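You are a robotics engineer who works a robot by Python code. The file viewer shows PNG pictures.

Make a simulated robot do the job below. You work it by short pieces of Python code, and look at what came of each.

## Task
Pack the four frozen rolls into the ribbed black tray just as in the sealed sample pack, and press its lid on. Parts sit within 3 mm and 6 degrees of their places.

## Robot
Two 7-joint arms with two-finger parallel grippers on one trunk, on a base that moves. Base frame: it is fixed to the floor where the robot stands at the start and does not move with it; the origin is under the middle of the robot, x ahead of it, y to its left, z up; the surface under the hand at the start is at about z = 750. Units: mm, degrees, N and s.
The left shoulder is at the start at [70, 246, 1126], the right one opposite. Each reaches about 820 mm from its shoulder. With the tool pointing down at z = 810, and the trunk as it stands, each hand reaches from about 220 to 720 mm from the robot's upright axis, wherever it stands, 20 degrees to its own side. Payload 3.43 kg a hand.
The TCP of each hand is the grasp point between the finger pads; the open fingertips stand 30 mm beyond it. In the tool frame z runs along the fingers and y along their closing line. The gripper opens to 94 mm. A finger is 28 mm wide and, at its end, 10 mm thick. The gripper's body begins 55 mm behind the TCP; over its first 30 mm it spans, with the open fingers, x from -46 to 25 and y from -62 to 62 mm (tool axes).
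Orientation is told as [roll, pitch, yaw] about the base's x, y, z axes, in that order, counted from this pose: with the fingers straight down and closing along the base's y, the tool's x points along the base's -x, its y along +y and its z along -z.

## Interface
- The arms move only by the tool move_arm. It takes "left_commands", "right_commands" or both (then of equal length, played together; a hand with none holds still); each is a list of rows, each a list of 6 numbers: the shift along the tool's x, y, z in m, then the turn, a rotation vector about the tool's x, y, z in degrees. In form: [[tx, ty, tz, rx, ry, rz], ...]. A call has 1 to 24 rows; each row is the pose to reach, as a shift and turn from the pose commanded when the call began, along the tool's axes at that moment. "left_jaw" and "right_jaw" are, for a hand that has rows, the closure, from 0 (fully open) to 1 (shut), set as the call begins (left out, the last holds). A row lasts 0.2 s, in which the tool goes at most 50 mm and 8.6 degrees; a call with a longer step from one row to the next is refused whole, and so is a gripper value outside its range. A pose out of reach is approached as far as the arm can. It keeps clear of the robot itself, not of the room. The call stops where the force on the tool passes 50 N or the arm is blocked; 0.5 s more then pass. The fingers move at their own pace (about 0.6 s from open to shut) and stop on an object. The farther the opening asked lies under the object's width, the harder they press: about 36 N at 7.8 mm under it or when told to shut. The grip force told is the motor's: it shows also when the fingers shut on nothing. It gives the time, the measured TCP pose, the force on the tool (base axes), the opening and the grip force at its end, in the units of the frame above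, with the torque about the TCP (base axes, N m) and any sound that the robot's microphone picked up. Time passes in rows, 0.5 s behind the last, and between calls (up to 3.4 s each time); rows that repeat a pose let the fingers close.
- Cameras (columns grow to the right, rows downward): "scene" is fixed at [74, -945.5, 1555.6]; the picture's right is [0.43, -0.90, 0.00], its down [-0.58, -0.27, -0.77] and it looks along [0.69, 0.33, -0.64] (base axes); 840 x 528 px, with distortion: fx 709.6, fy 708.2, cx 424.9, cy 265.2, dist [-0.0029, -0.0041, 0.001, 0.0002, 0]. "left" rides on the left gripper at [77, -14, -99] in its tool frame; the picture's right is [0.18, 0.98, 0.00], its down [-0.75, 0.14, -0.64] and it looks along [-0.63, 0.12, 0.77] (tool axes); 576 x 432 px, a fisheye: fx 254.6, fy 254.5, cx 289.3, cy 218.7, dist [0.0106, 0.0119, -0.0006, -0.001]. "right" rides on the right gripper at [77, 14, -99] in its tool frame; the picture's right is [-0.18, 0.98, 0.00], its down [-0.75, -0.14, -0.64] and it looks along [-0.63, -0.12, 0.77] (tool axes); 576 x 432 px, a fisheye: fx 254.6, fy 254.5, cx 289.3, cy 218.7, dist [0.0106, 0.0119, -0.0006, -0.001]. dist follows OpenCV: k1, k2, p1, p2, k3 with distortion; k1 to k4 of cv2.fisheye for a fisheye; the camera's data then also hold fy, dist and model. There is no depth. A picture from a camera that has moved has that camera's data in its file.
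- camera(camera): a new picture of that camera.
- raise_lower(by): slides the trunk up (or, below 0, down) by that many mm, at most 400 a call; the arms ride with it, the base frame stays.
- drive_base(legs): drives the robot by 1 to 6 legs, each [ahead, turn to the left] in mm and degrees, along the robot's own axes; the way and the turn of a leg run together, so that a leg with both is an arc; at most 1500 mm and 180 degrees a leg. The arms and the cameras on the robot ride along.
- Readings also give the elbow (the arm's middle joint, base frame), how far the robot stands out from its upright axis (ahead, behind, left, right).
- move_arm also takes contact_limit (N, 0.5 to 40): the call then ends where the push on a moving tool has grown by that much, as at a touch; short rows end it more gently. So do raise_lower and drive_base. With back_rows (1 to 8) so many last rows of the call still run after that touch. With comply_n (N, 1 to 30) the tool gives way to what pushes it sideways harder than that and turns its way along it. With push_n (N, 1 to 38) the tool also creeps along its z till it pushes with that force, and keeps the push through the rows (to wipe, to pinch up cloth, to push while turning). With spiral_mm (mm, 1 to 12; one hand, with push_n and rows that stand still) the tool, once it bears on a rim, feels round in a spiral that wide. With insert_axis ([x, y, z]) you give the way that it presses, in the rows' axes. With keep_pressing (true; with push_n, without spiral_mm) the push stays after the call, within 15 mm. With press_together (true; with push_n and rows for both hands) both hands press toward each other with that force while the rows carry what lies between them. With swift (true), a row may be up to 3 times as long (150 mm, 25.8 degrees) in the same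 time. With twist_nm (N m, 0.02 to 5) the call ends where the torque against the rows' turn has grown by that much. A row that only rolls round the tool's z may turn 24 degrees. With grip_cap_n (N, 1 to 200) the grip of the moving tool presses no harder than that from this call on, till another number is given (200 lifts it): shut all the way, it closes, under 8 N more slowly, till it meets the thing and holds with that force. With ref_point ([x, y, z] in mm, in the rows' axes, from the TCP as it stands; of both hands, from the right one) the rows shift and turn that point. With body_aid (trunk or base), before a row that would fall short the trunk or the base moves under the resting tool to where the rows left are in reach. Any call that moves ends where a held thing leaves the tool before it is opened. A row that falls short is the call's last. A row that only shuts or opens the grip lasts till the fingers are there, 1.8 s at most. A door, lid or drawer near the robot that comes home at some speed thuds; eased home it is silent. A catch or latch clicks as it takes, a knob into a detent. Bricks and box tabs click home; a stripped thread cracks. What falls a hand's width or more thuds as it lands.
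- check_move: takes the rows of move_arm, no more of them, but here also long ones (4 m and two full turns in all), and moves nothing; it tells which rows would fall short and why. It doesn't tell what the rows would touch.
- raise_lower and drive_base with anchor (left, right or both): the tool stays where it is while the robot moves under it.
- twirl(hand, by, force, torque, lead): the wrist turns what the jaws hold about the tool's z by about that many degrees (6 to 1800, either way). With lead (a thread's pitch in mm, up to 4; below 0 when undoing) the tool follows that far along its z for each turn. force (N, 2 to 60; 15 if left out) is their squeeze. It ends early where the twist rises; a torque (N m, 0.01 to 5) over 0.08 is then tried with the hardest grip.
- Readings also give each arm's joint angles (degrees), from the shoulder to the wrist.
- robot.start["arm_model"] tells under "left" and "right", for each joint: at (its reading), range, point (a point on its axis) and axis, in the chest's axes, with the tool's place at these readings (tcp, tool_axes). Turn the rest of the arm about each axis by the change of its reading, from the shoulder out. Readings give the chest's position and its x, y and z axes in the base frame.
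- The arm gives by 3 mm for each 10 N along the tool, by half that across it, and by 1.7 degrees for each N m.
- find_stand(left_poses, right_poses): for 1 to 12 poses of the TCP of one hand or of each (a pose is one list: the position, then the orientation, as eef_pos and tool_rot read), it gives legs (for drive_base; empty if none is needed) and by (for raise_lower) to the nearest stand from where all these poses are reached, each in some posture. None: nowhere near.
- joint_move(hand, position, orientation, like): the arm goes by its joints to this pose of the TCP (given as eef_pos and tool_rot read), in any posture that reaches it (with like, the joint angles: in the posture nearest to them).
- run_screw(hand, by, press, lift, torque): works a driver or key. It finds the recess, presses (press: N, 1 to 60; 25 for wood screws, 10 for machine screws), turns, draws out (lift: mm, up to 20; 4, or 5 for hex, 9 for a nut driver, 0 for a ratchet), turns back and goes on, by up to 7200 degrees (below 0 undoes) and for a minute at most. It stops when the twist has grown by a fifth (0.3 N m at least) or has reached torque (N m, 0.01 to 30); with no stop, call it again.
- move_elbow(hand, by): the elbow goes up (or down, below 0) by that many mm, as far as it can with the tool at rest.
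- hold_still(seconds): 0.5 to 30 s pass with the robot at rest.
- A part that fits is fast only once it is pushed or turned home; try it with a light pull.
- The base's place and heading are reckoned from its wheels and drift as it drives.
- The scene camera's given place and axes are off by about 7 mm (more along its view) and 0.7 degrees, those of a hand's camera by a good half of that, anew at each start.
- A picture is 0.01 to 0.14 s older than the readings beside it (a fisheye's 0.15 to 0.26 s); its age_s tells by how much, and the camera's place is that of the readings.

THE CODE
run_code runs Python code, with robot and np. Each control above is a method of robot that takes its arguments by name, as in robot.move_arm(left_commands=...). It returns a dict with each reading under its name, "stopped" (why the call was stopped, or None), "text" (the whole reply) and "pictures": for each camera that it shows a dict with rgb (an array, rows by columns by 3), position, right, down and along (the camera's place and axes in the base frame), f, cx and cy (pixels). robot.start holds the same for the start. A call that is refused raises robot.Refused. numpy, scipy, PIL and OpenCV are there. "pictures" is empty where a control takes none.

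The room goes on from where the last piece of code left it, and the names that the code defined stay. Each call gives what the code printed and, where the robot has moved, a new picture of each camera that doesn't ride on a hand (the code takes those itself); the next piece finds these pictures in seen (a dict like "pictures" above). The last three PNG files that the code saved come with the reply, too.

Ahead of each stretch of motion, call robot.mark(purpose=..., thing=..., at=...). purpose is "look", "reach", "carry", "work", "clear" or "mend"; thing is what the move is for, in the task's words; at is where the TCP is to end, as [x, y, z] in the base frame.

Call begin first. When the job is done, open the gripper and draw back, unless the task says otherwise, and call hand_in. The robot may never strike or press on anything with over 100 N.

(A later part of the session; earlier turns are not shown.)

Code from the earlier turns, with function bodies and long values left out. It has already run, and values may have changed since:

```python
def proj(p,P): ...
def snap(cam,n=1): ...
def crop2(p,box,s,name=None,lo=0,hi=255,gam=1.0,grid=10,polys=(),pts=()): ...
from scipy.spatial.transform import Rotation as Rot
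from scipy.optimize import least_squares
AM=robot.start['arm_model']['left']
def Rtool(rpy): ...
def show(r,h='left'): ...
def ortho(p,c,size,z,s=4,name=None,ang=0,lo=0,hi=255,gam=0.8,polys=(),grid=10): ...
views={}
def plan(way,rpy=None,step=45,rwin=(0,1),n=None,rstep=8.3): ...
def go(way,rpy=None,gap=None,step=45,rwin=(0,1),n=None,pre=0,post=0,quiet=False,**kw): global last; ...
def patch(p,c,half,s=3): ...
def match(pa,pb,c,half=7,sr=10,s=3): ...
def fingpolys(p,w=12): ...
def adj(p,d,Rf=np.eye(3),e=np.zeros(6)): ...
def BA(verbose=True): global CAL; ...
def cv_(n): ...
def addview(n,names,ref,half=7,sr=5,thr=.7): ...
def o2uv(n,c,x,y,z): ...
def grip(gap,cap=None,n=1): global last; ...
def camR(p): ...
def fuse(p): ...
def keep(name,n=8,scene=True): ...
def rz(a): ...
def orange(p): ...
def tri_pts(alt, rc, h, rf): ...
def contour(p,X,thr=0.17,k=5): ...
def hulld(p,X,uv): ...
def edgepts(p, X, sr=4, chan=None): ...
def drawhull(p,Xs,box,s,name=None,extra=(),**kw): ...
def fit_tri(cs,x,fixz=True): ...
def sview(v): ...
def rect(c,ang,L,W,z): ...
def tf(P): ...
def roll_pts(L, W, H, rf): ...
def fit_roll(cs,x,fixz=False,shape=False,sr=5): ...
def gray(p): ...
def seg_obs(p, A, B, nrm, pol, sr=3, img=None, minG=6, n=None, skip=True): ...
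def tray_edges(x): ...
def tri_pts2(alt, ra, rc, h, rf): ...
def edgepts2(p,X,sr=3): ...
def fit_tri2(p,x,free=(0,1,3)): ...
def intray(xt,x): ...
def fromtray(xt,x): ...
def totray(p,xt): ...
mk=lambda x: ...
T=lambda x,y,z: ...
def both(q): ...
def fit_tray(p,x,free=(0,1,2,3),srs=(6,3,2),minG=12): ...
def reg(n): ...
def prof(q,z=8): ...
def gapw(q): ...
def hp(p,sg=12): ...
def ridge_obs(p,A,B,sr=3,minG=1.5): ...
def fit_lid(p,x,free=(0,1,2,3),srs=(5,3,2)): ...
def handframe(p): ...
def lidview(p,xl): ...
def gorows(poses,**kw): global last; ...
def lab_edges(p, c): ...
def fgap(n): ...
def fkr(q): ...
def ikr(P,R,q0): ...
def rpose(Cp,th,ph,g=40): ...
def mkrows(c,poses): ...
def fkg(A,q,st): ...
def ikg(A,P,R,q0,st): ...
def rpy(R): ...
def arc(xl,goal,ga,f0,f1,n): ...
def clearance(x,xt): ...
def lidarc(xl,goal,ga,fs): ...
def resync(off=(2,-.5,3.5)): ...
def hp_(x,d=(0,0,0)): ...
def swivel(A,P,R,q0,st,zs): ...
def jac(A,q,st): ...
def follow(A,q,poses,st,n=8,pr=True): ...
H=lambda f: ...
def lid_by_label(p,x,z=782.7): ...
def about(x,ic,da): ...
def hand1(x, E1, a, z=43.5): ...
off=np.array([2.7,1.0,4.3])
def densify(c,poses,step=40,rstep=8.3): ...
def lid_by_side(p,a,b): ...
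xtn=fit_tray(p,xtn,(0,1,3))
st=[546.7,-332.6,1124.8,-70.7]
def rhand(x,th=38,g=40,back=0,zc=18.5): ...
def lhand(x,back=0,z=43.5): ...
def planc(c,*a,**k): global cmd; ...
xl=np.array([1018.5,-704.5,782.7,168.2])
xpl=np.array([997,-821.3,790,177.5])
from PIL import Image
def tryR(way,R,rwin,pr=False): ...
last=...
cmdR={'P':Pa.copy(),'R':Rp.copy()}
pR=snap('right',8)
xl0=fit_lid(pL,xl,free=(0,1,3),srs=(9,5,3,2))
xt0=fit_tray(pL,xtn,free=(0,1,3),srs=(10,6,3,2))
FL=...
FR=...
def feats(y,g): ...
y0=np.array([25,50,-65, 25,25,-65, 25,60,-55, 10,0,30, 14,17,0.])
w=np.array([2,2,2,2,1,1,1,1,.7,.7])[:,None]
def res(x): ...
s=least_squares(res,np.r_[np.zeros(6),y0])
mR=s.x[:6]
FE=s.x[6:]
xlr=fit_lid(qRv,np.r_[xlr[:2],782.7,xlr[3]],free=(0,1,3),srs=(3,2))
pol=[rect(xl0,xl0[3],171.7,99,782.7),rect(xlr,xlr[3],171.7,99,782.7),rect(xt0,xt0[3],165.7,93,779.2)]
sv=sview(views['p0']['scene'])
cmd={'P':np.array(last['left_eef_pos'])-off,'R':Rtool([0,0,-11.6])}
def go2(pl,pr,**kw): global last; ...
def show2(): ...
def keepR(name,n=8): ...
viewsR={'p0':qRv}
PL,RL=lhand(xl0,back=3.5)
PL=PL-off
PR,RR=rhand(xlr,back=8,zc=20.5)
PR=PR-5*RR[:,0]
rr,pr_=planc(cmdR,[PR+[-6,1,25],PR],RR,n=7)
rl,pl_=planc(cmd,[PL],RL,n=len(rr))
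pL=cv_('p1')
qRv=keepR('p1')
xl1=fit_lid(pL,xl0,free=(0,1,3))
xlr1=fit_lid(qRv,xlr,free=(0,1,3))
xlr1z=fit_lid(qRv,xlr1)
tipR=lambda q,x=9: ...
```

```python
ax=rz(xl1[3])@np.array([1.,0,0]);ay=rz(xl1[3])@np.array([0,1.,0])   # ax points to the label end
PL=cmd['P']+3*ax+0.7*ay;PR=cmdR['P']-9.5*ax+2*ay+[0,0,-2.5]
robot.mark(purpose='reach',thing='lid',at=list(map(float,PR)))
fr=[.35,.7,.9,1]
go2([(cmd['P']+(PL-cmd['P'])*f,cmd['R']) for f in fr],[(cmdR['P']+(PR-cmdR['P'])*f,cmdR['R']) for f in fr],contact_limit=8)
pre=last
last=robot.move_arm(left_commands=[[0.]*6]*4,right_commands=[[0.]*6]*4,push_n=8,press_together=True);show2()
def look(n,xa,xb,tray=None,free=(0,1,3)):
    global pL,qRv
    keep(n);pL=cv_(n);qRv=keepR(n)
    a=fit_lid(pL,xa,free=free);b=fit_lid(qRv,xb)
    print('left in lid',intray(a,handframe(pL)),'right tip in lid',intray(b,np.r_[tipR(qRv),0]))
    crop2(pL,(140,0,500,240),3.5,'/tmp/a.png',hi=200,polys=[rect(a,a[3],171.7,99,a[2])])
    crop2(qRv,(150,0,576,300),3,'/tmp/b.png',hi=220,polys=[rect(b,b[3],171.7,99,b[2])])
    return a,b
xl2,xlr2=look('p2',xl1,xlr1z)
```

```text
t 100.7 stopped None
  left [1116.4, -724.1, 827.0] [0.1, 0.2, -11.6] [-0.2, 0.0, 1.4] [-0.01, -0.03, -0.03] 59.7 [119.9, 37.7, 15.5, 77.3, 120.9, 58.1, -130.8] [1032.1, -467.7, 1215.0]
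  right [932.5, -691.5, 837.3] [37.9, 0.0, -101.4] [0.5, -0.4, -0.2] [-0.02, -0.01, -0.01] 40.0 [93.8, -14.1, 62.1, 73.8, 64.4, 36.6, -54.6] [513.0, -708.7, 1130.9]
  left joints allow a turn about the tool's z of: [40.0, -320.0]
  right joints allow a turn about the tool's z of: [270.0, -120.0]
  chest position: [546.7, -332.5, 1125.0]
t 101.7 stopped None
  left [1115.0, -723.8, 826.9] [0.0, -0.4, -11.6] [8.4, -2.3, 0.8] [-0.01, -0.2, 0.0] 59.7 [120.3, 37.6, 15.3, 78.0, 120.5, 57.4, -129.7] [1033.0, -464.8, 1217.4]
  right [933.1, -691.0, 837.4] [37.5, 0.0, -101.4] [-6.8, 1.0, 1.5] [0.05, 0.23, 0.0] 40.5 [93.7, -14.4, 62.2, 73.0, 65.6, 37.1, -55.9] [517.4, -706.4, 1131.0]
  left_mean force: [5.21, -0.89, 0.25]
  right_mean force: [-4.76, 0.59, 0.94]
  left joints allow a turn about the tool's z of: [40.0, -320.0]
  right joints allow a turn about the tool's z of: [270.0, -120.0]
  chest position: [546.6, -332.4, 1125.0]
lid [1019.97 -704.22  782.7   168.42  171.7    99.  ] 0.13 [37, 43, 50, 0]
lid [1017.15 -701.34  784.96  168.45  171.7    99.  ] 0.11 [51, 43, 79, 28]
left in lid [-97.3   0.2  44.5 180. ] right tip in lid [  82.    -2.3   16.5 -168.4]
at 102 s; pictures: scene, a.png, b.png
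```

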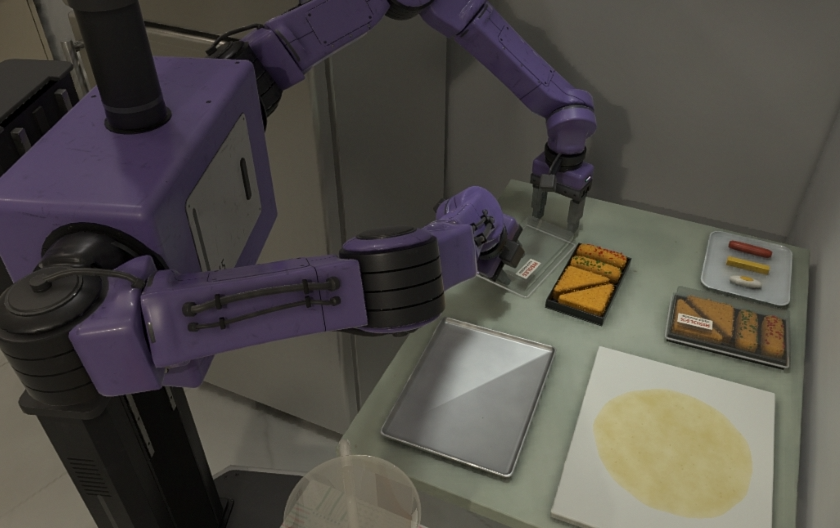

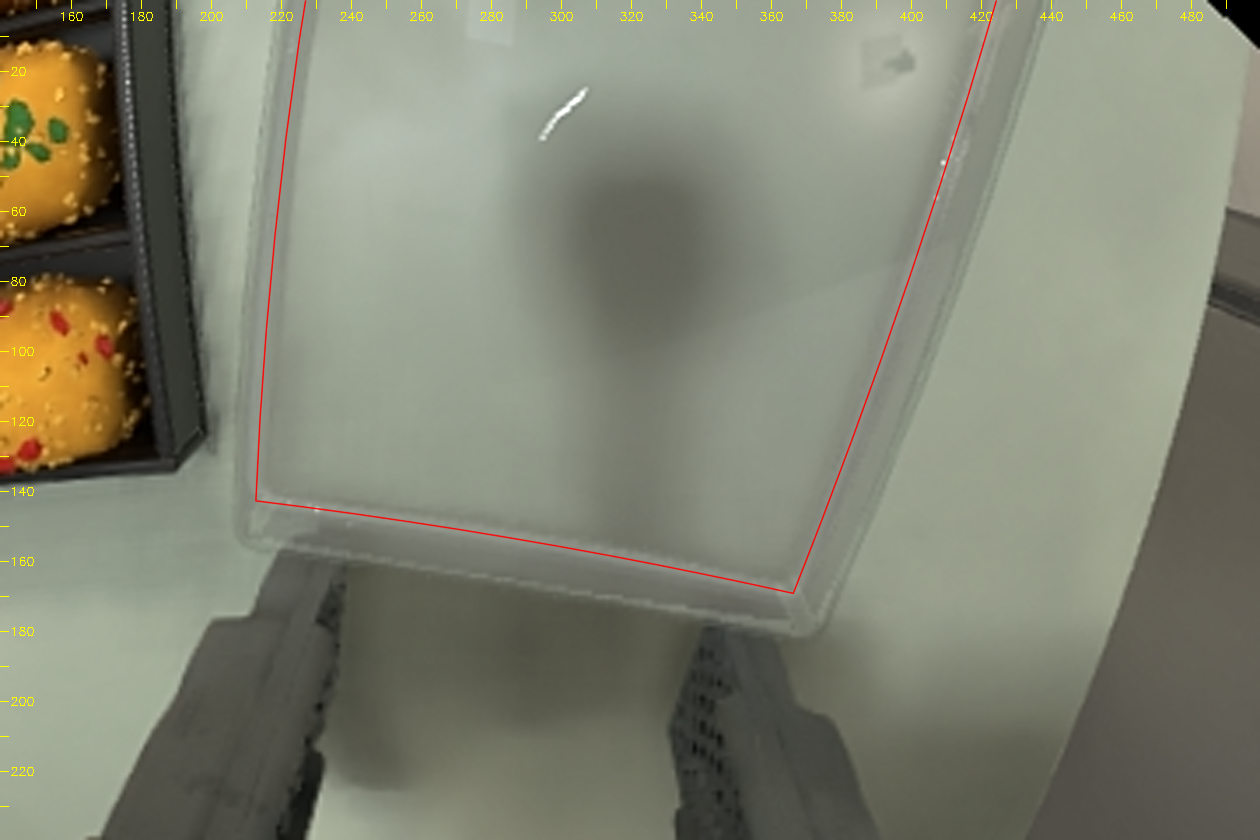

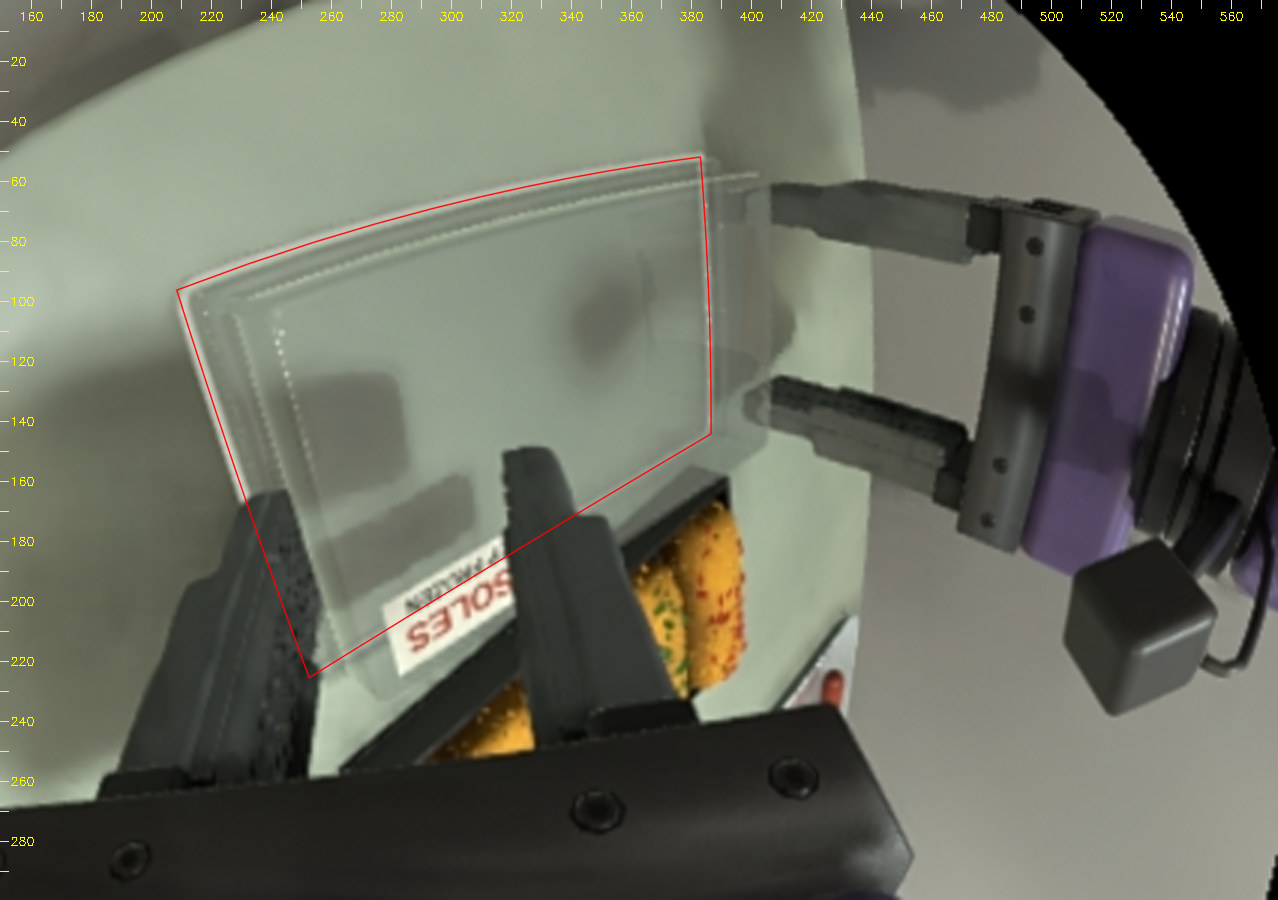

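```python
def rigid(steps,c,push=8,**kw):
    global last
    rows={};c=np.array(c[:3],float)
    for h,C in(('left',cmd),('right',cmdR)):
        P=np.array(last[h+'_eef_pos'],float);rows[h]=[]
        for dP,rv in steps:
            rv=np.array([0,0,rv] if np.size(rv)==1 else rv,float);M=Rot.from_rotvec(rv,degrees=True).as_matrix()
            d=M@(P-c)+c+np.array(dP)-P;rows[h].append(list(map(float,np.r_[C['R'].T@d/1000,C['R'].T@rv])))
    ck=robot.check_move(left_commands=rows['left'],right_commands=rows['right'])['text']
    assert 'every row' in ck,ck
    if push: kw.update(push_n=push,press_together=True)
    last=robot.move_arm(left_commands=rows['left'],right_commands=rows['right'],**kw)
    for h,C in(('left',cmd),('right',cmdR)):
        C['P']=C['P']+C['R']@np.array(rows[h][-1][:3])*1000;C['R']=M@C['R']
    show2()
robot.mark(purpose='carry',thing='lid',at=[1095.5,-824.5,834.0])
rigid([([0,0,z],0) for z in(2,7,15,25,34,40,42)],xl2,push=9)
xl3,xlr3=look('p3',xl2+[0,0,42,0,0,0],xlr2+[0,0,42,0,0,0],free=(0,1,2,3))
```

```text
t 103.6 stopped None
  left [1115.8, -722.8, 869.1] [0.0, -0.5, -11.5] [9.1, -1.4, -0.4] [-0.01, -0.23, 0.01] 59.4 [126.8, 38.1, 14.3, 80.4, 118.8, 62.2, -130.7] [1029.0, -454.2, 1242.0]
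  right [933.0, -690.9, 877.4] [37.1, 0.0, -101.6] [-8.7, 1.4, 1.2] [0.02, 0.33, 0.03] 41.0 [98.4, -12.9, 65.4, 75.8, 69.5, 40.5, -59.3] [509.2, -707.3, 1155.1]
  left joints allow a turn about the tool's z of: [40.0, -320.0]
  right joints allow a turn about the tool's z of: [270.0, -110.0]
  chest position: [546.6, -332.5, 1125.0]
lid [1022.56 -706.44  826.35  167.71  171.7    99.  ] 0.15 [20, 42, 50, 0]
lid [1016.66 -701.14  824.4   168.7   171.7    99.  ] 0.07 [30, 16, 79, 28]
left in lid [-93.8  -2.9  43.  180.8] right tip in lid [  81.9   -2.6   17.  -168.7]
at 104 s; pictures: scene, a.png, b.png
```

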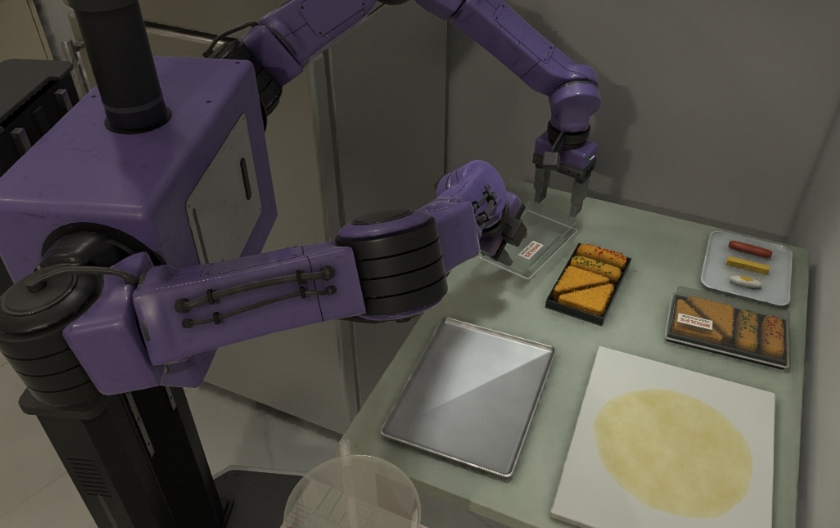

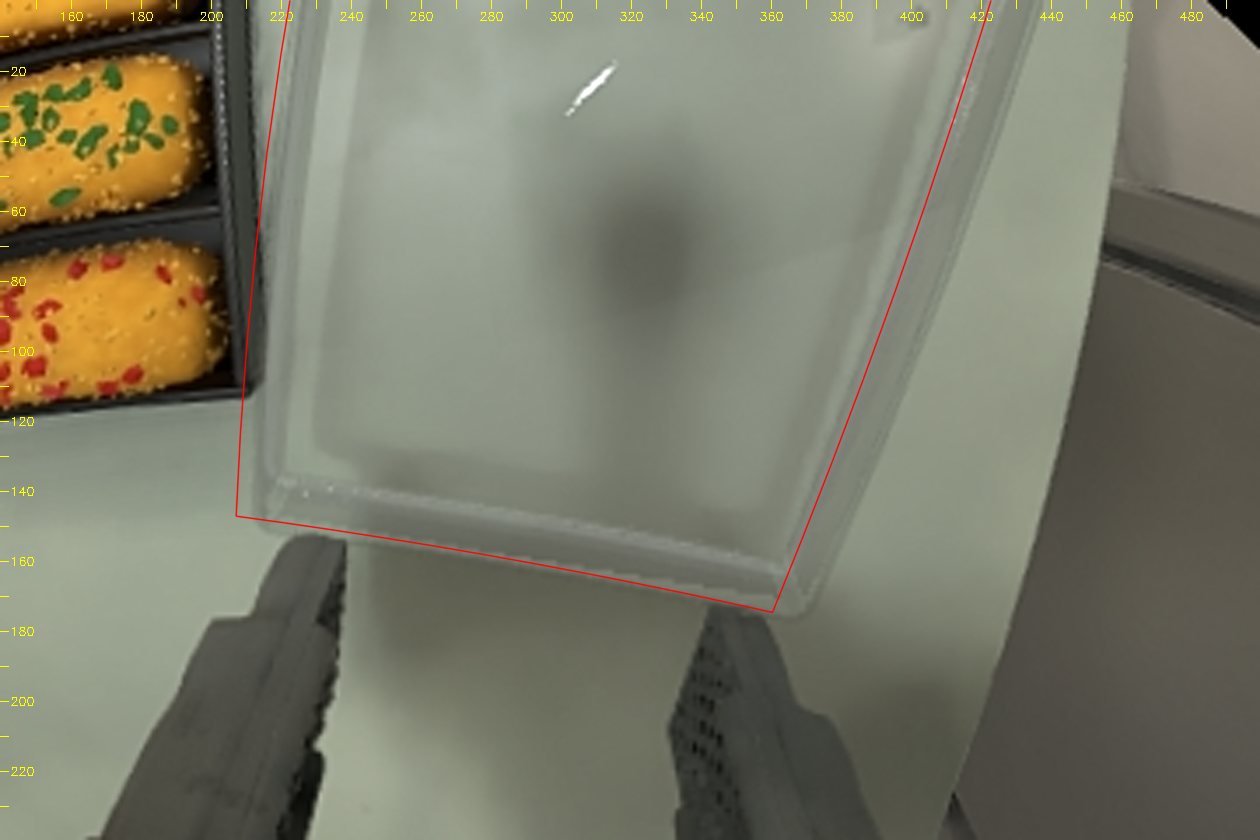

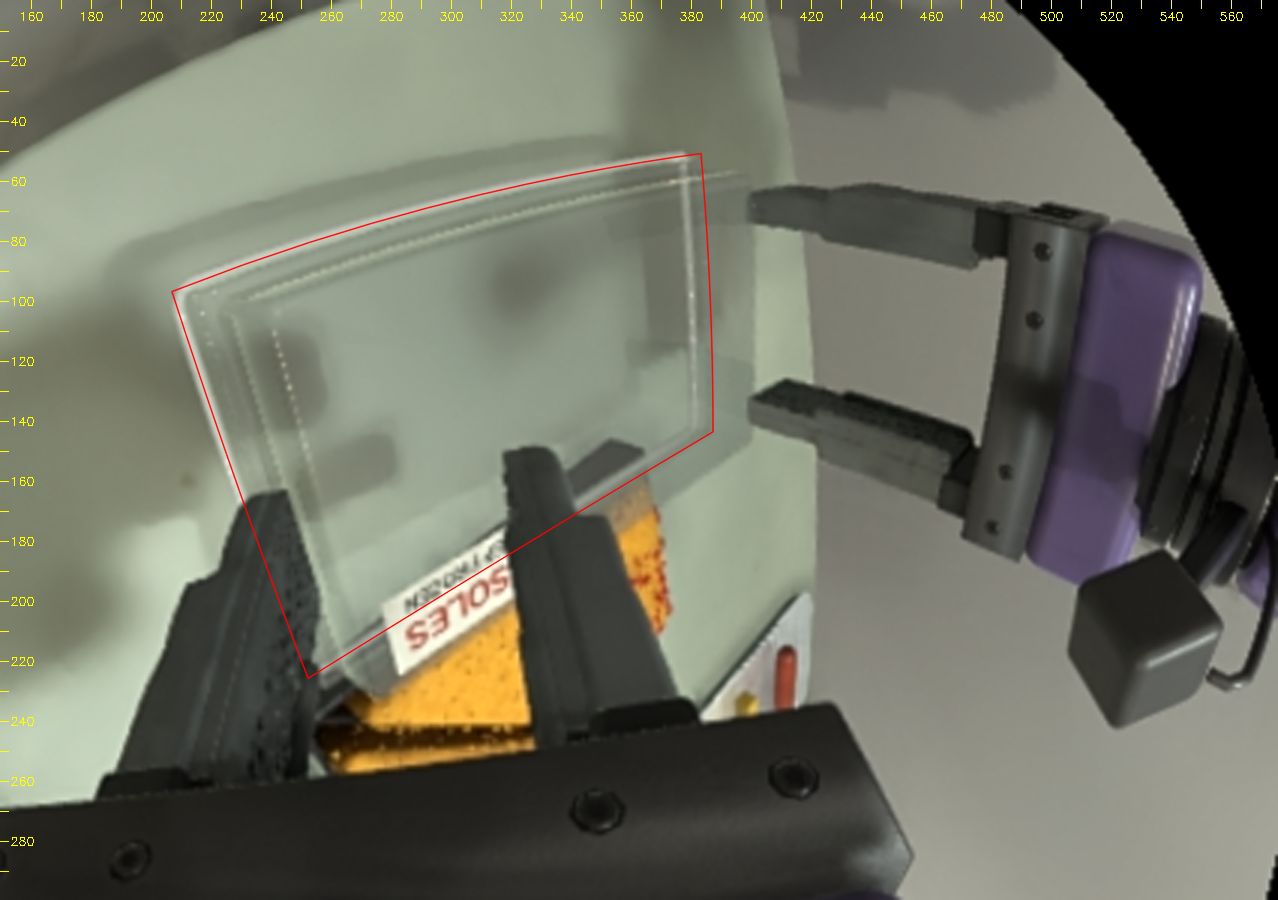

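```python
def M6(x): return rz(x[3])@Rot.from_euler('yx',x[4:6],degrees=True).as_matrix()
def rect6(x,L=171.7,W=99,z=0): return np.array([[L/2,W/2,z],[-L/2,W/2,z],[-L/2,-W/2,z],[L/2,-W/2,z]])@M6(x).T+x[:3]
def fit6(ps,x,free=range(6),srs=(4,3,2),prior=None):
    x=np.array(x,float);free=list(free)
    for sr in srs:
        C=rect6(x);ob=[[ridge_obs(p,C[i],C[(i+1)%4],sr) for i in range(4)] for p in ps]
        def f(y):
            z=x.copy();z[free]=y;C=rect6(z)
            return np.concatenate([((proj(p,C[i]+t[:,None]*(C[(i+1)%4]-C[i]))-uv)*N).sum(1) for p,o in zip(ps,ob) for i,(t,uv,N) in enumerate(o) if len(t)])
        s=least_squares(lambda d:f(x[free]+d),np.zeros(len(free)),loss='cauchy',f_scale=.4);x[free]+=s.x
    with np.printoptions(precision=2): print('lid6',x,round(np.median(abs(s.fun)),2),[[len(a[0]) for a in o] for o in ob])
    return x
b2=fit6([viewsR['p2']],np.r_[xlr2[:4],0,0]);b3=fit6([qRv],np.r_[xlr3[:4]-[0,0,3,0],-2,0])
a2=fit6([cv_('p2')],np.r_[xl2[:4],0,0],free=(0,1,2,3));a3=fit6([pL],np.r_[xl2[:4]+[0,1,39,0],b3[4]-b2[4],0],free=(0,1,2,3))
tipsL=lambda p,x:(np.array([[14,-35,30],[14,35,30]])@p['R'].T+p['P']-x[:3])@M6(x)
print(tipsL(cv_('p2'),a2),tipsL(pL,a3),(tipR(viewsR['p2'])-b2[:3])@M6(b2),(tipR(qRv)-b3[:3])@M6(b3),sep='\n')
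A=np.hstack([crop2(viewsR[n],(360,40,440,175),6,hi=220,polys=[rect6(b)]) for n,b in(('p2',b2),('p3',b3))]);Image.fromarray(A).save('/tmp/a.png')
A=np.vstack([crop2(cv_(n),(195,115,400,195),6,hi=180,lo=40,polys=[rect6(b)]) for n,b in(('p2',a2),('p3',a3))]);Image.fromarray(A).save('/tmp/b.png')
```

```text
lid6 [1016.73 -701.08  785.72  168.38   -0.41   -0.23] 0.01 [[62, 43, 79, 28]]
lid6 [1016.1  -701.42  821.33  168.36   -2.65   -0.09] 0.02 [[54, 43, 79, 25]]
lid6 [1019.38 -704.54  783.79  168.5     0.      0.  ] 0.12 [[37, 43, 49, 0]]
lid6 [1018.47 -703.39  821.71  168.54   -2.24    0.  ] 0.13 [[36, 43, 48, 0]]
[[-84.   34.9  13.2]
 [-84.1 -35.1  13.3]]
[[-83.9  35.6  20.8]
 [-84.  -34.4  20.9]]
[81.7 -2.1 15.1]
[82.2 -2.6 16.3]
at 104 s; pictures: a.png, b.png
```

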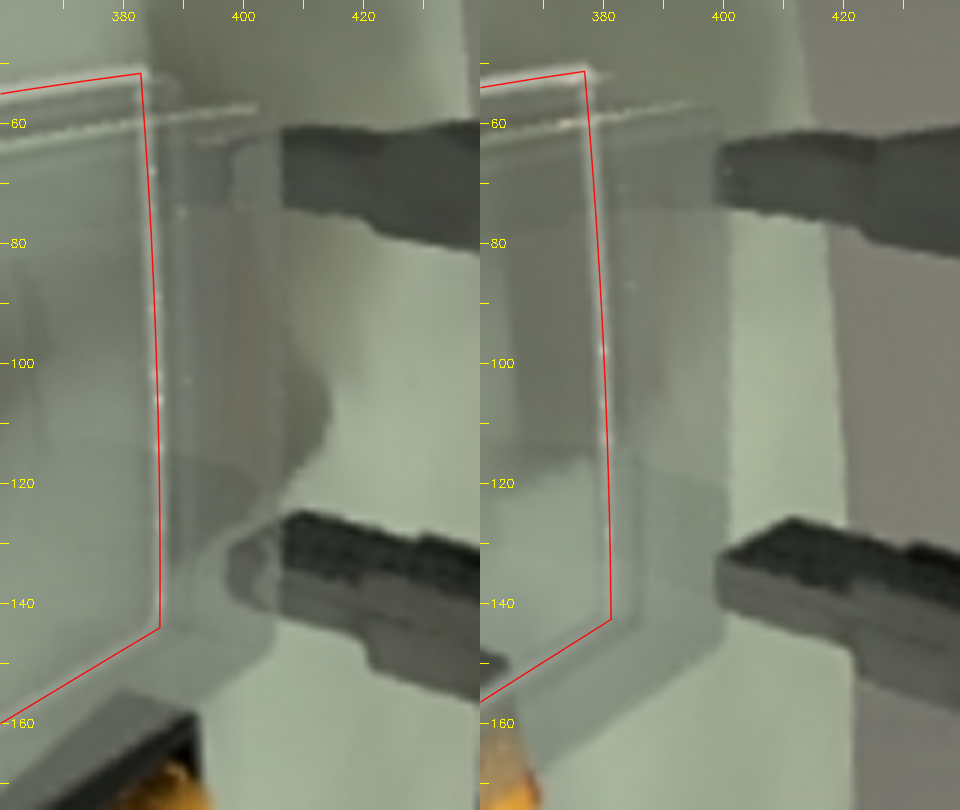

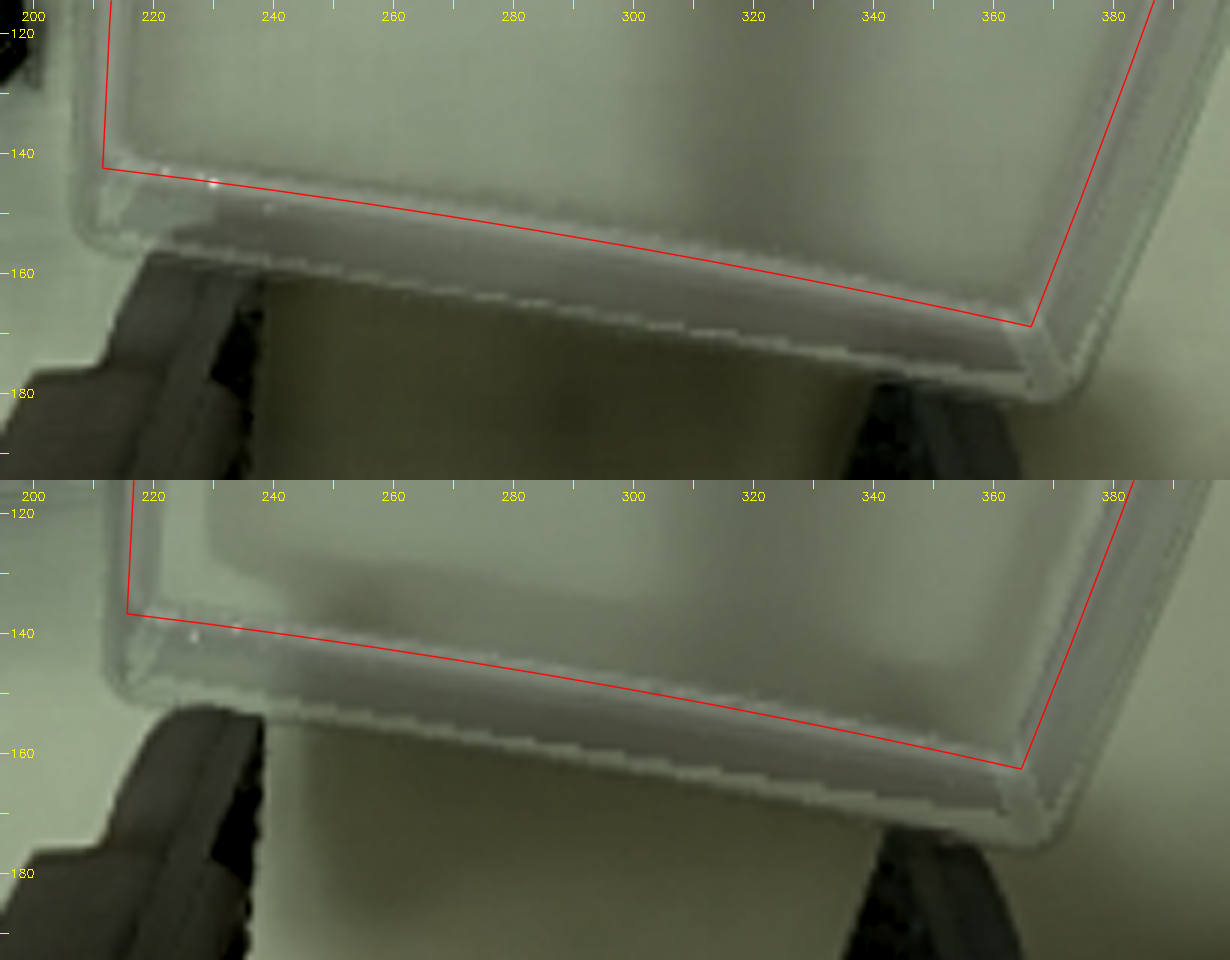

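```python
keep('p3b');qb=keepR('p3b')
b3b=fit6([qb],b3);a3b=fit6([cv_('p3b')],a3,free=(0,1,2,3));print(tipsL(cv_('p3b'),a3b),(tipR(qb)-b3b[:3])@M6(b3b))
r=robot.camera(camera='left');print(r['text'][:600])
xt3=fit_tray(cv_('p3b'),xt0,free=(0,1,3));xt2=fit_tray(cv_('p2'),xt0,free=(0,1,3))
```

```text
lid6 [1016.09 -701.41  821.35  168.35   -2.66   -0.09] 0.01 [[55, 43, 79, 25]]
lid6 [1018.46 -703.38  821.73  168.54   -2.24    0.  ] 0.13 [[36, 43, 49, 0]]
[[-84.   35.5  20.8]
 [-84.  -34.5  20.9]] [82.2 -2.6 16.3]
taken
tray [ 998.3  -819.85  797.2    -2.34  165.7    93.     18.  ] 0.13 [38, 0, 19, 41]
tray [ 997.55 -820.59  797.2    -2.49  165.7    93.     18.  ] 0.12 [34, 0, 11, 40]
at 104 s; pictures: none, as the robot has not moved
```

```python
pp=np.array([14,0,30.]);rl=[]
for a in(4,6):
    M=Rot.from_rotvec([0,a,0],degrees=True).as_matrix();rl.append(list(map(float,np.r_[(pp-M@pp+[.3,0,0])/1000,0,a,0])))
print(robot.check_move(left_commands=rl)['text'])
robot.mark(purpose='mend',thing='lid',at=[1118.5,-723.4,867.5])
last=robot.move_arm(left_commands=rl,right_commands=[[0.]*6]*2,push_n=9,press_together=True)
cmd['P']=cmd['P']+cmd['R']@np.array(rl[-1][:3])*1000;cmd['R']=cmd['R']@M;show2()
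def look6(n,a,b,tray=None):
    global pL,qRv
    keep(n);pL=cv_(n);qRv=keepR(n)
    b=fit6([qRv],b,srs=(6,4,3,2));a=np.r_[a[:4],b[4:6]-b2[4:6]];a=fit6([pL],a,free=(0,1,2,3))
    print('left tips',tipsL(pL,a).ravel(),'right tip',(tipR(qRv)-b[:3])@M6(b))
    crop2(pL,(140,0,500,240),3.5,'/tmp/a.png',hi=200,polys=[rect6(a)])
    crop2(qRv,(150,0,576,300),3,'/tmp/b.png',hi=220,polys=[rect6(b)])
    return a,b
a4,b4=look6('p4',a3,b3)
```

```text
every row is in reach
t 104.7 stopped None
  left [1113.0, -722.3, 866.7] [0.1, 6.3, -11.5] [0.1, -0.2, 0.0] [-0.01, -0.01, 0.01] 59.9 [123.2, 40.0, 17.5, 75.1, 122.2, 69.3, -139.2] [1039.4, -455.7, 1227.3]
  right [936.9, -691.7, 877.6] [37.9, 0.0, -101.4] [0.1, -0.5, -0.2] [-0.01, -0.02, -0.01] 40.0 [98.2, -13.1, 65.4, 75.4, 69.0, 39.9, -58.8] [513.9, -708.6, 1153.8]
  left joints allow a turn about the tool's z of: [30.0, -330.0]
  right joints allow a turn about the tool's z of: [270.0, -110.0]
  chest position: [546.6, -332.4, 1125.0]
lid6 [1017.65 -699.    816.81  167.71   -2.94    1.34] 0.03 [[30, 11, 70, 29]]
lid6 [1136.98 -820.53  894.76  340.33   -2.53    1.57] 0.52 [[0, 6, 4, 0]]
left tips [-69.7  45.5 -54.3 -79.7 114.8 -55.6] right tip [79.1  1.6 20.8]
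at 105 s; pictures: scene, a.png, b.png
```

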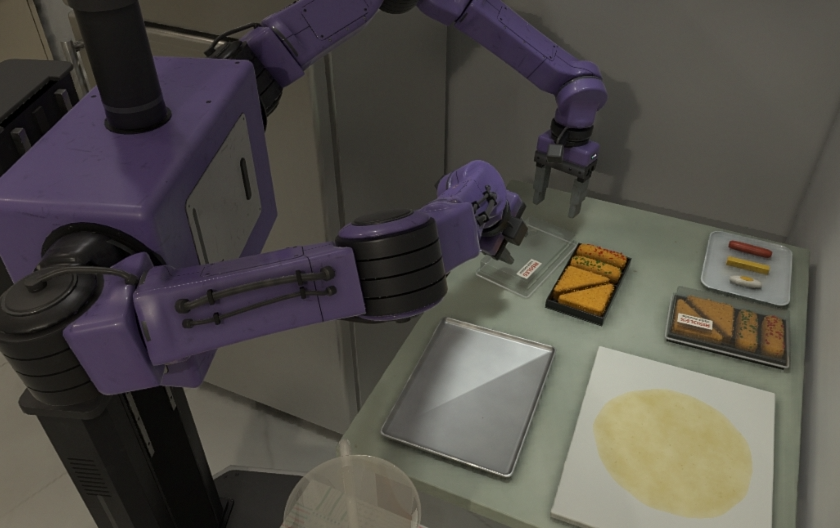

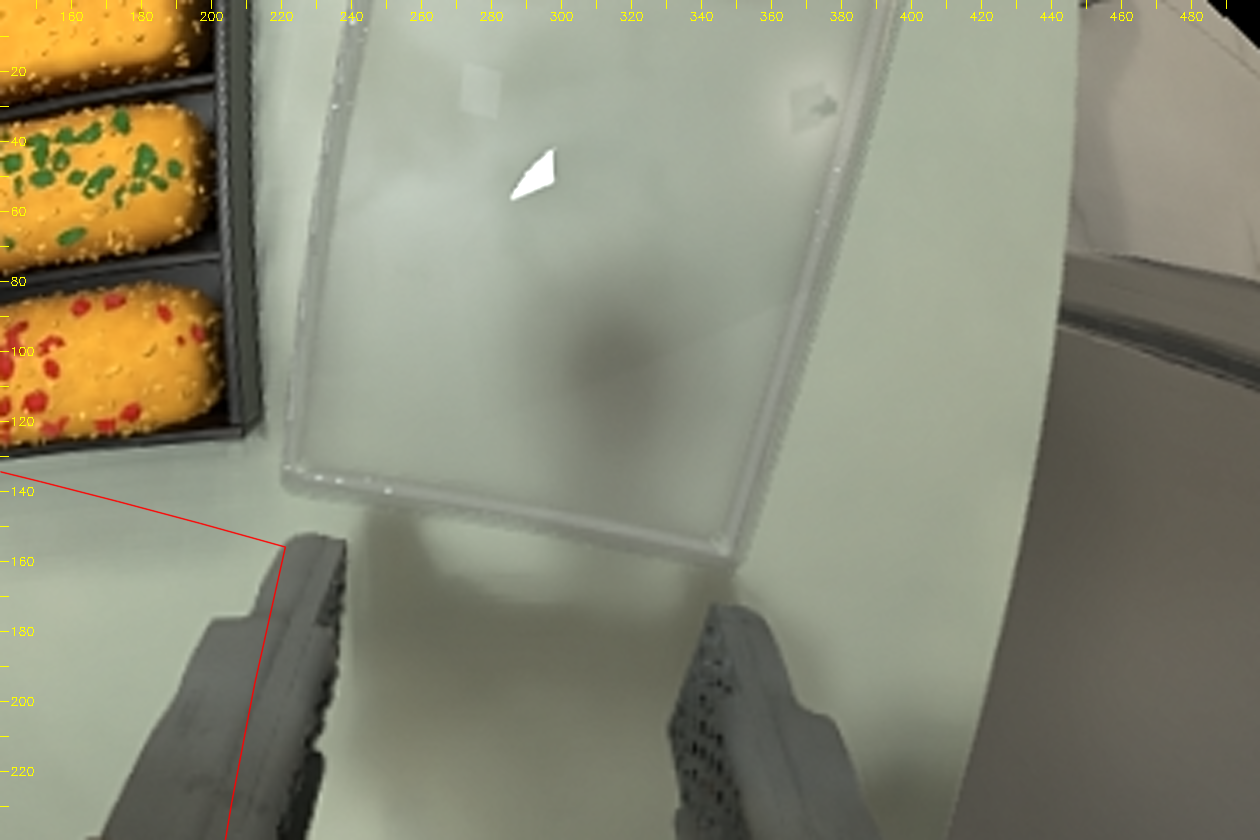

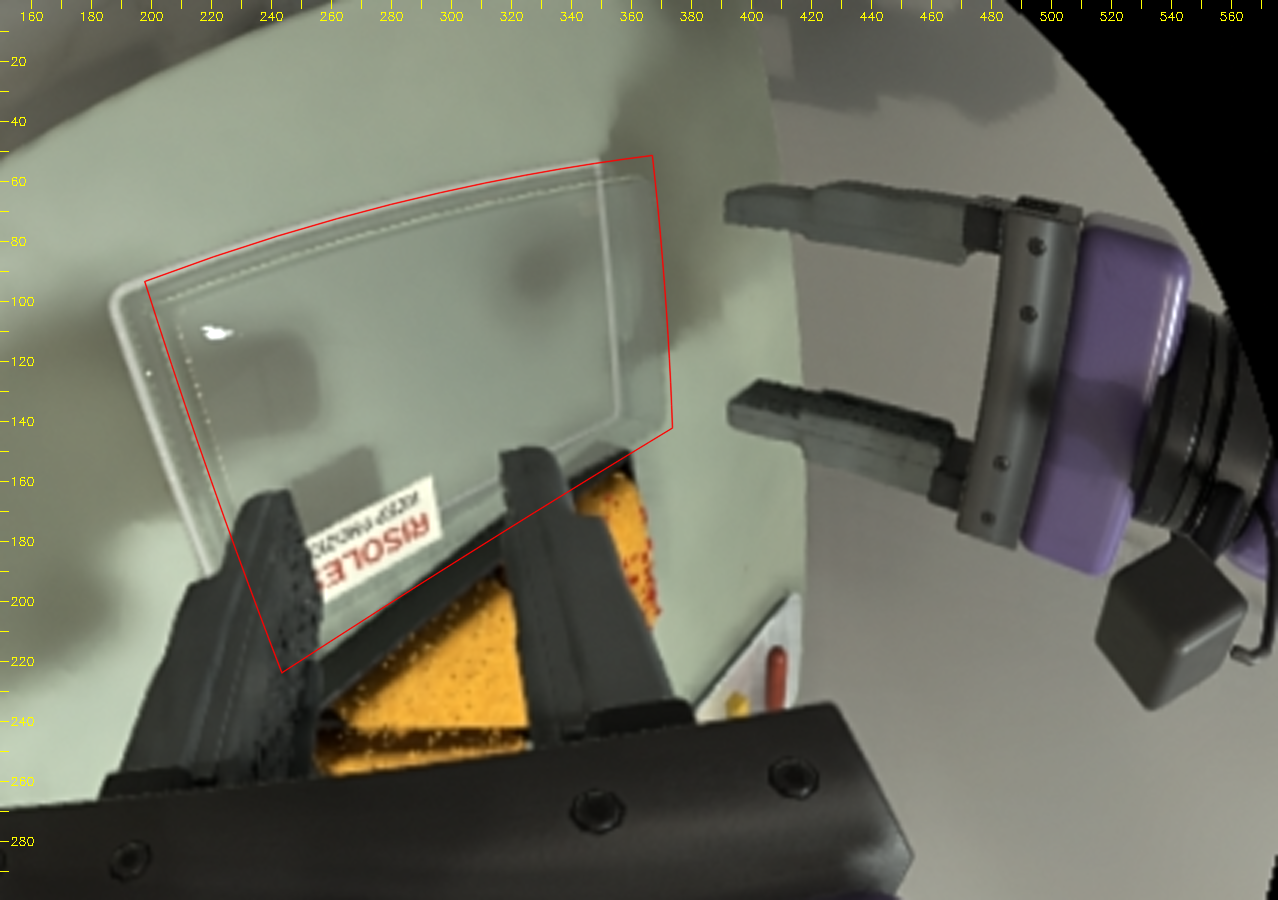

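```python
a4=fit6([pL],np.r_[a2[:2],783.5,a2[3],0,0],free=(0,1,3),srs=(7,5,3,2));a4=fit6([pL],a4,free=(0,1,2,3),srs=(2,2))
b4=fit6([qRv],b2,free=(0,1,3),srs=(7,5,3));b4=fit6([qRv],b4)
xt4=fit_tray(pL,xt3,free=(0,1,3))
print(tipsL(pL,a4),(tipR(qRv)-b4[:3])@M6(b4))
def lhand2(x,back=0,h=13,lean=12):
    R=Rtool([0,0,x[3]-180])@Rot.from_rotvec([0,lean,0],degrees=True).as_matrix()
    return fromtray(x,[-84-back,0,h,0])[:3]-R@np.array([14,0,30.]),R
X=a4[:4];Xp=np.array(xpl)
seq=[lhand2(X,back=3),lhand2(X+[0,0,42,0]),lhand2((X+Xp)/2+[0,0,42,0]),lhand2(Xp+[0,0,36,0]),lhand2(Xp)]
follow(AM,last['left_joint angles'],seq,st)
cmd={'P':np.array(last['left_eef_pos'])-off,'R':cmd['R']}
print(robot.check_move(left_commands=mkrows(cmd,densify(cmd,seq)))['text'])
crop2(pL,(140,0,500,240),3.5,'/tmp/a.png',hi=200,polys=[rect6(a4)])
crop2(qRv,(150,0,576,300),3,'/tmp/b.png',hi=220,polys=[rect6(b4)])
```

```text
lid6 [1019.79 -703.73  783.5   167.61    0.      0.  ] 0.13 [[7, 43, 59, 0]]
lid6 [1018.76 -704.48  786.36  167.67    0.      0.  ] 0.14 [[13, 43, 58, 0]]
lid6 [1018.33 -702.5   785.72  167.91   -0.41   -0.23] 0.12 [[41, 43, 79, 38]]
lid6 [1018.41 -702.45  786.03  167.99    0.18   -0.21] 0.02 [[39, 43, 79, 38]]
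tray [ 997.12 -819.72  797.2    -2.32  165.7    93.     18.  ] 0.12 [44, 0, 23, 43]
[[-79.6  32.8  52.4]
 [-78.7 -37.2  52.5]] [79.2 -2.8 55.9]
   [1123.2 -727.3  825.8] [ 111.1   39.2   22.7   63.1  127.1   73.9 -149.3] [1041.5 -472.9 1182.4] 0.0
   [1120.3 -726.7  867.8] [ 118.2   39.8   20.8   66.9  125.2   77.5 -148.8] [1041.  -461.5 1208.4] 0.0
   [1110.9 -776.3  869.6] [ 110.1   32.3   24.7   53.6  128.8   82.2 -147. ] [1019.8 -500.8 1185.9] 0.0
   [1100.8 -825.8  865.4] [  98.5   22.6   27.3   31.8  131.4   91.3 -148.3] [ 986.1 -542.5 1139. ] 0.0
   [1100.8 -825.8  829.4] [  91.9   20.9   28.5   25.4  132.6   90.6 -149.8] [ 978.7 -548.1 1107.7] 0.0
every row is in reach
at 105 s; pictures: scene, a.png, b.png
```

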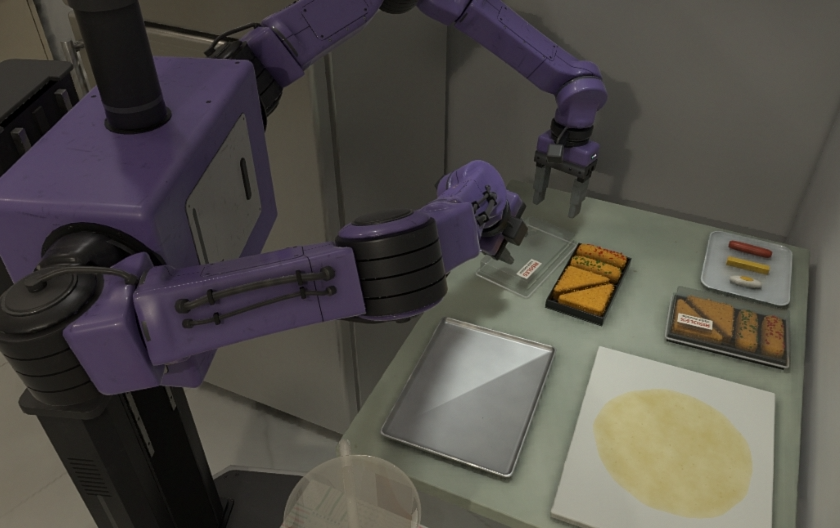

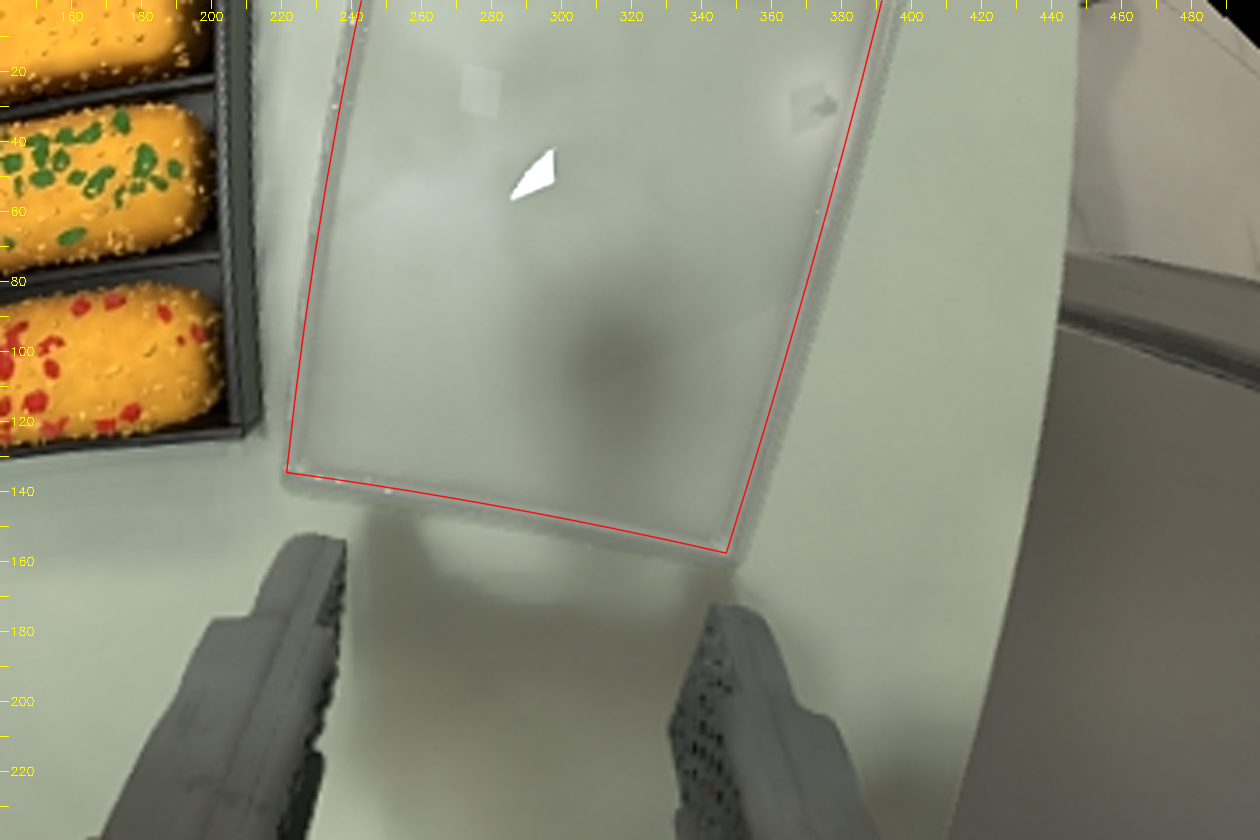

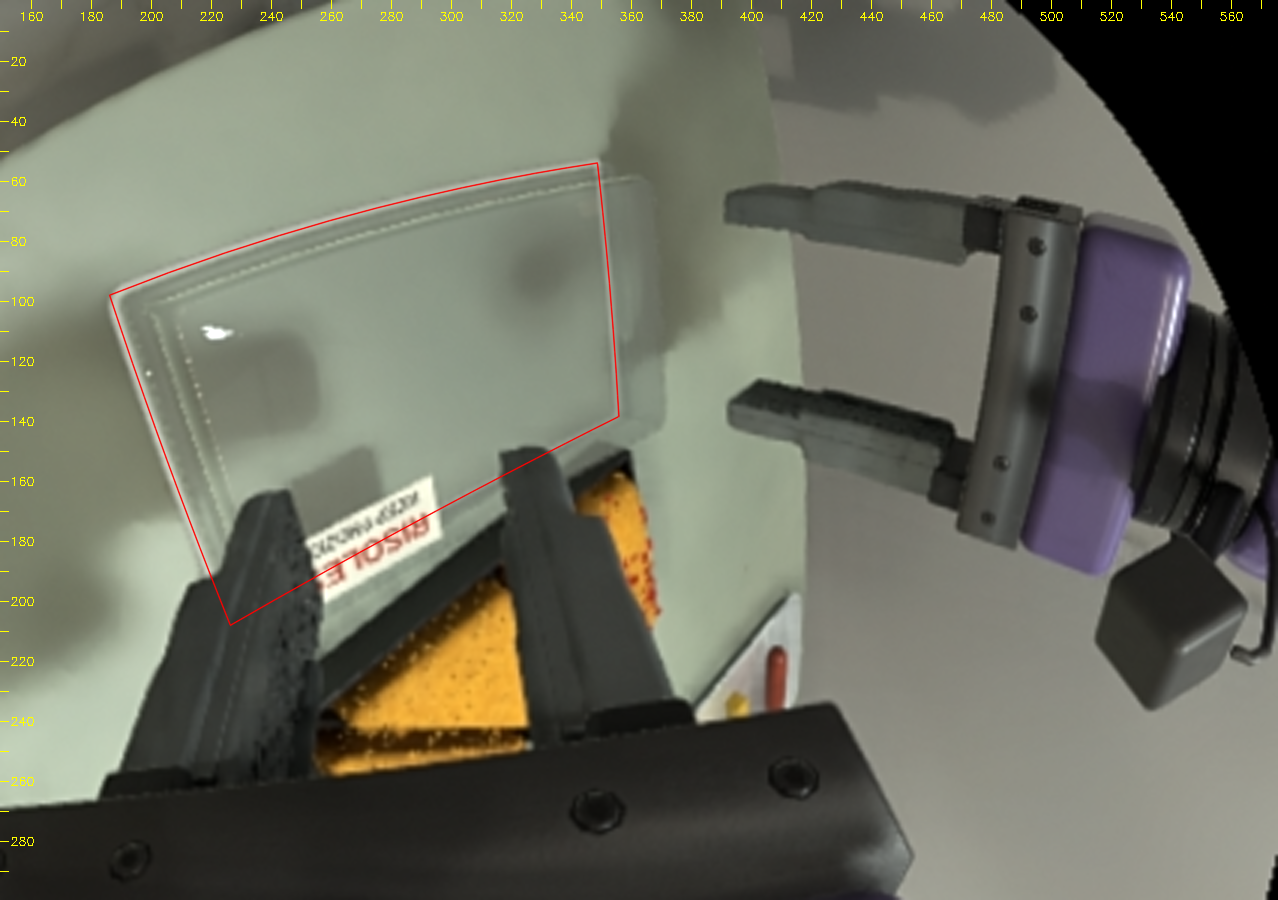

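```python
X=np.array([1019.8,-703.9,783.5,167.8])
PL,RL=lhand2(X,back=4.5,h=12,lean=10);PL=PL-off
ax=rz(X[3])@np.array([1.,0,0]);ay=rz(X[3])@np.array([0,1.,0])
cmdR={'P':np.array(last['right_eef_pos'],float),'R':cmdR['R']}
PR=cmdR['P']+(89-79.2)*ax+[0,0,14.5-55.9]
rl,pl_=planc(cmd,[PL-3*ax+[0,0,30],PL],RL,n=6,rwin=(0,.6));rr,pr_=planc(cmdR,[PR+3*ax+[0,0,30],PR],cmdR['R'],n=6)
robot.mark(purpose='mend',thing='lid',at=list(map(float,PL+off)))
go2(pl_,pr_,contact_limit=6)
a5,b5=look6('p5',np.r_[X,0,0],b4)
```

```text
t 107.3 stopped None
  left [1125.2, -726.9, 823.4] [0.2, 10.1, -12.2] [-0.3, 0.1, -0.2] [0.02, 0.02, 0.0] 59.9 [111.5, 39.7, 22.5, 64.5, 125.5, 71.7, -147.0] [1043.2, -472.3, 1183.9]
  right [927.2, -687.9, 838.5] [37.9, 0.0, -101.4] [0.1, -0.5, -0.2] [-0.01, 0.0, -0.02] 40.0 [94.4, -13.3, 61.9, 75.7, 63.0, 36.6, -52.8] [511.6, -710.9, 1134.9]
  left joints allow a turn about the tool's z of: [30.0, -330.0]
  right joints allow a turn about the tool's z of: [270.0, -110.0]
  chest position: [546.7, -332.4, 1125.0]
lid6 [1017.82 -704.18  784.74  167.93   -0.17    0.12] 0.01 [[54, 43, 79, 31]]
lid6 [1020.17 -705.69  783.25  167.97    0.24    0.35] 0.12 [[35, 43, 50, 0]]
left tips [-87.4  34.3  11.4 -87.7 -35.7  12.1] right tip [89.5 -6.  17.6]
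at 107 s; pictures: scene, a.png, b.png
```

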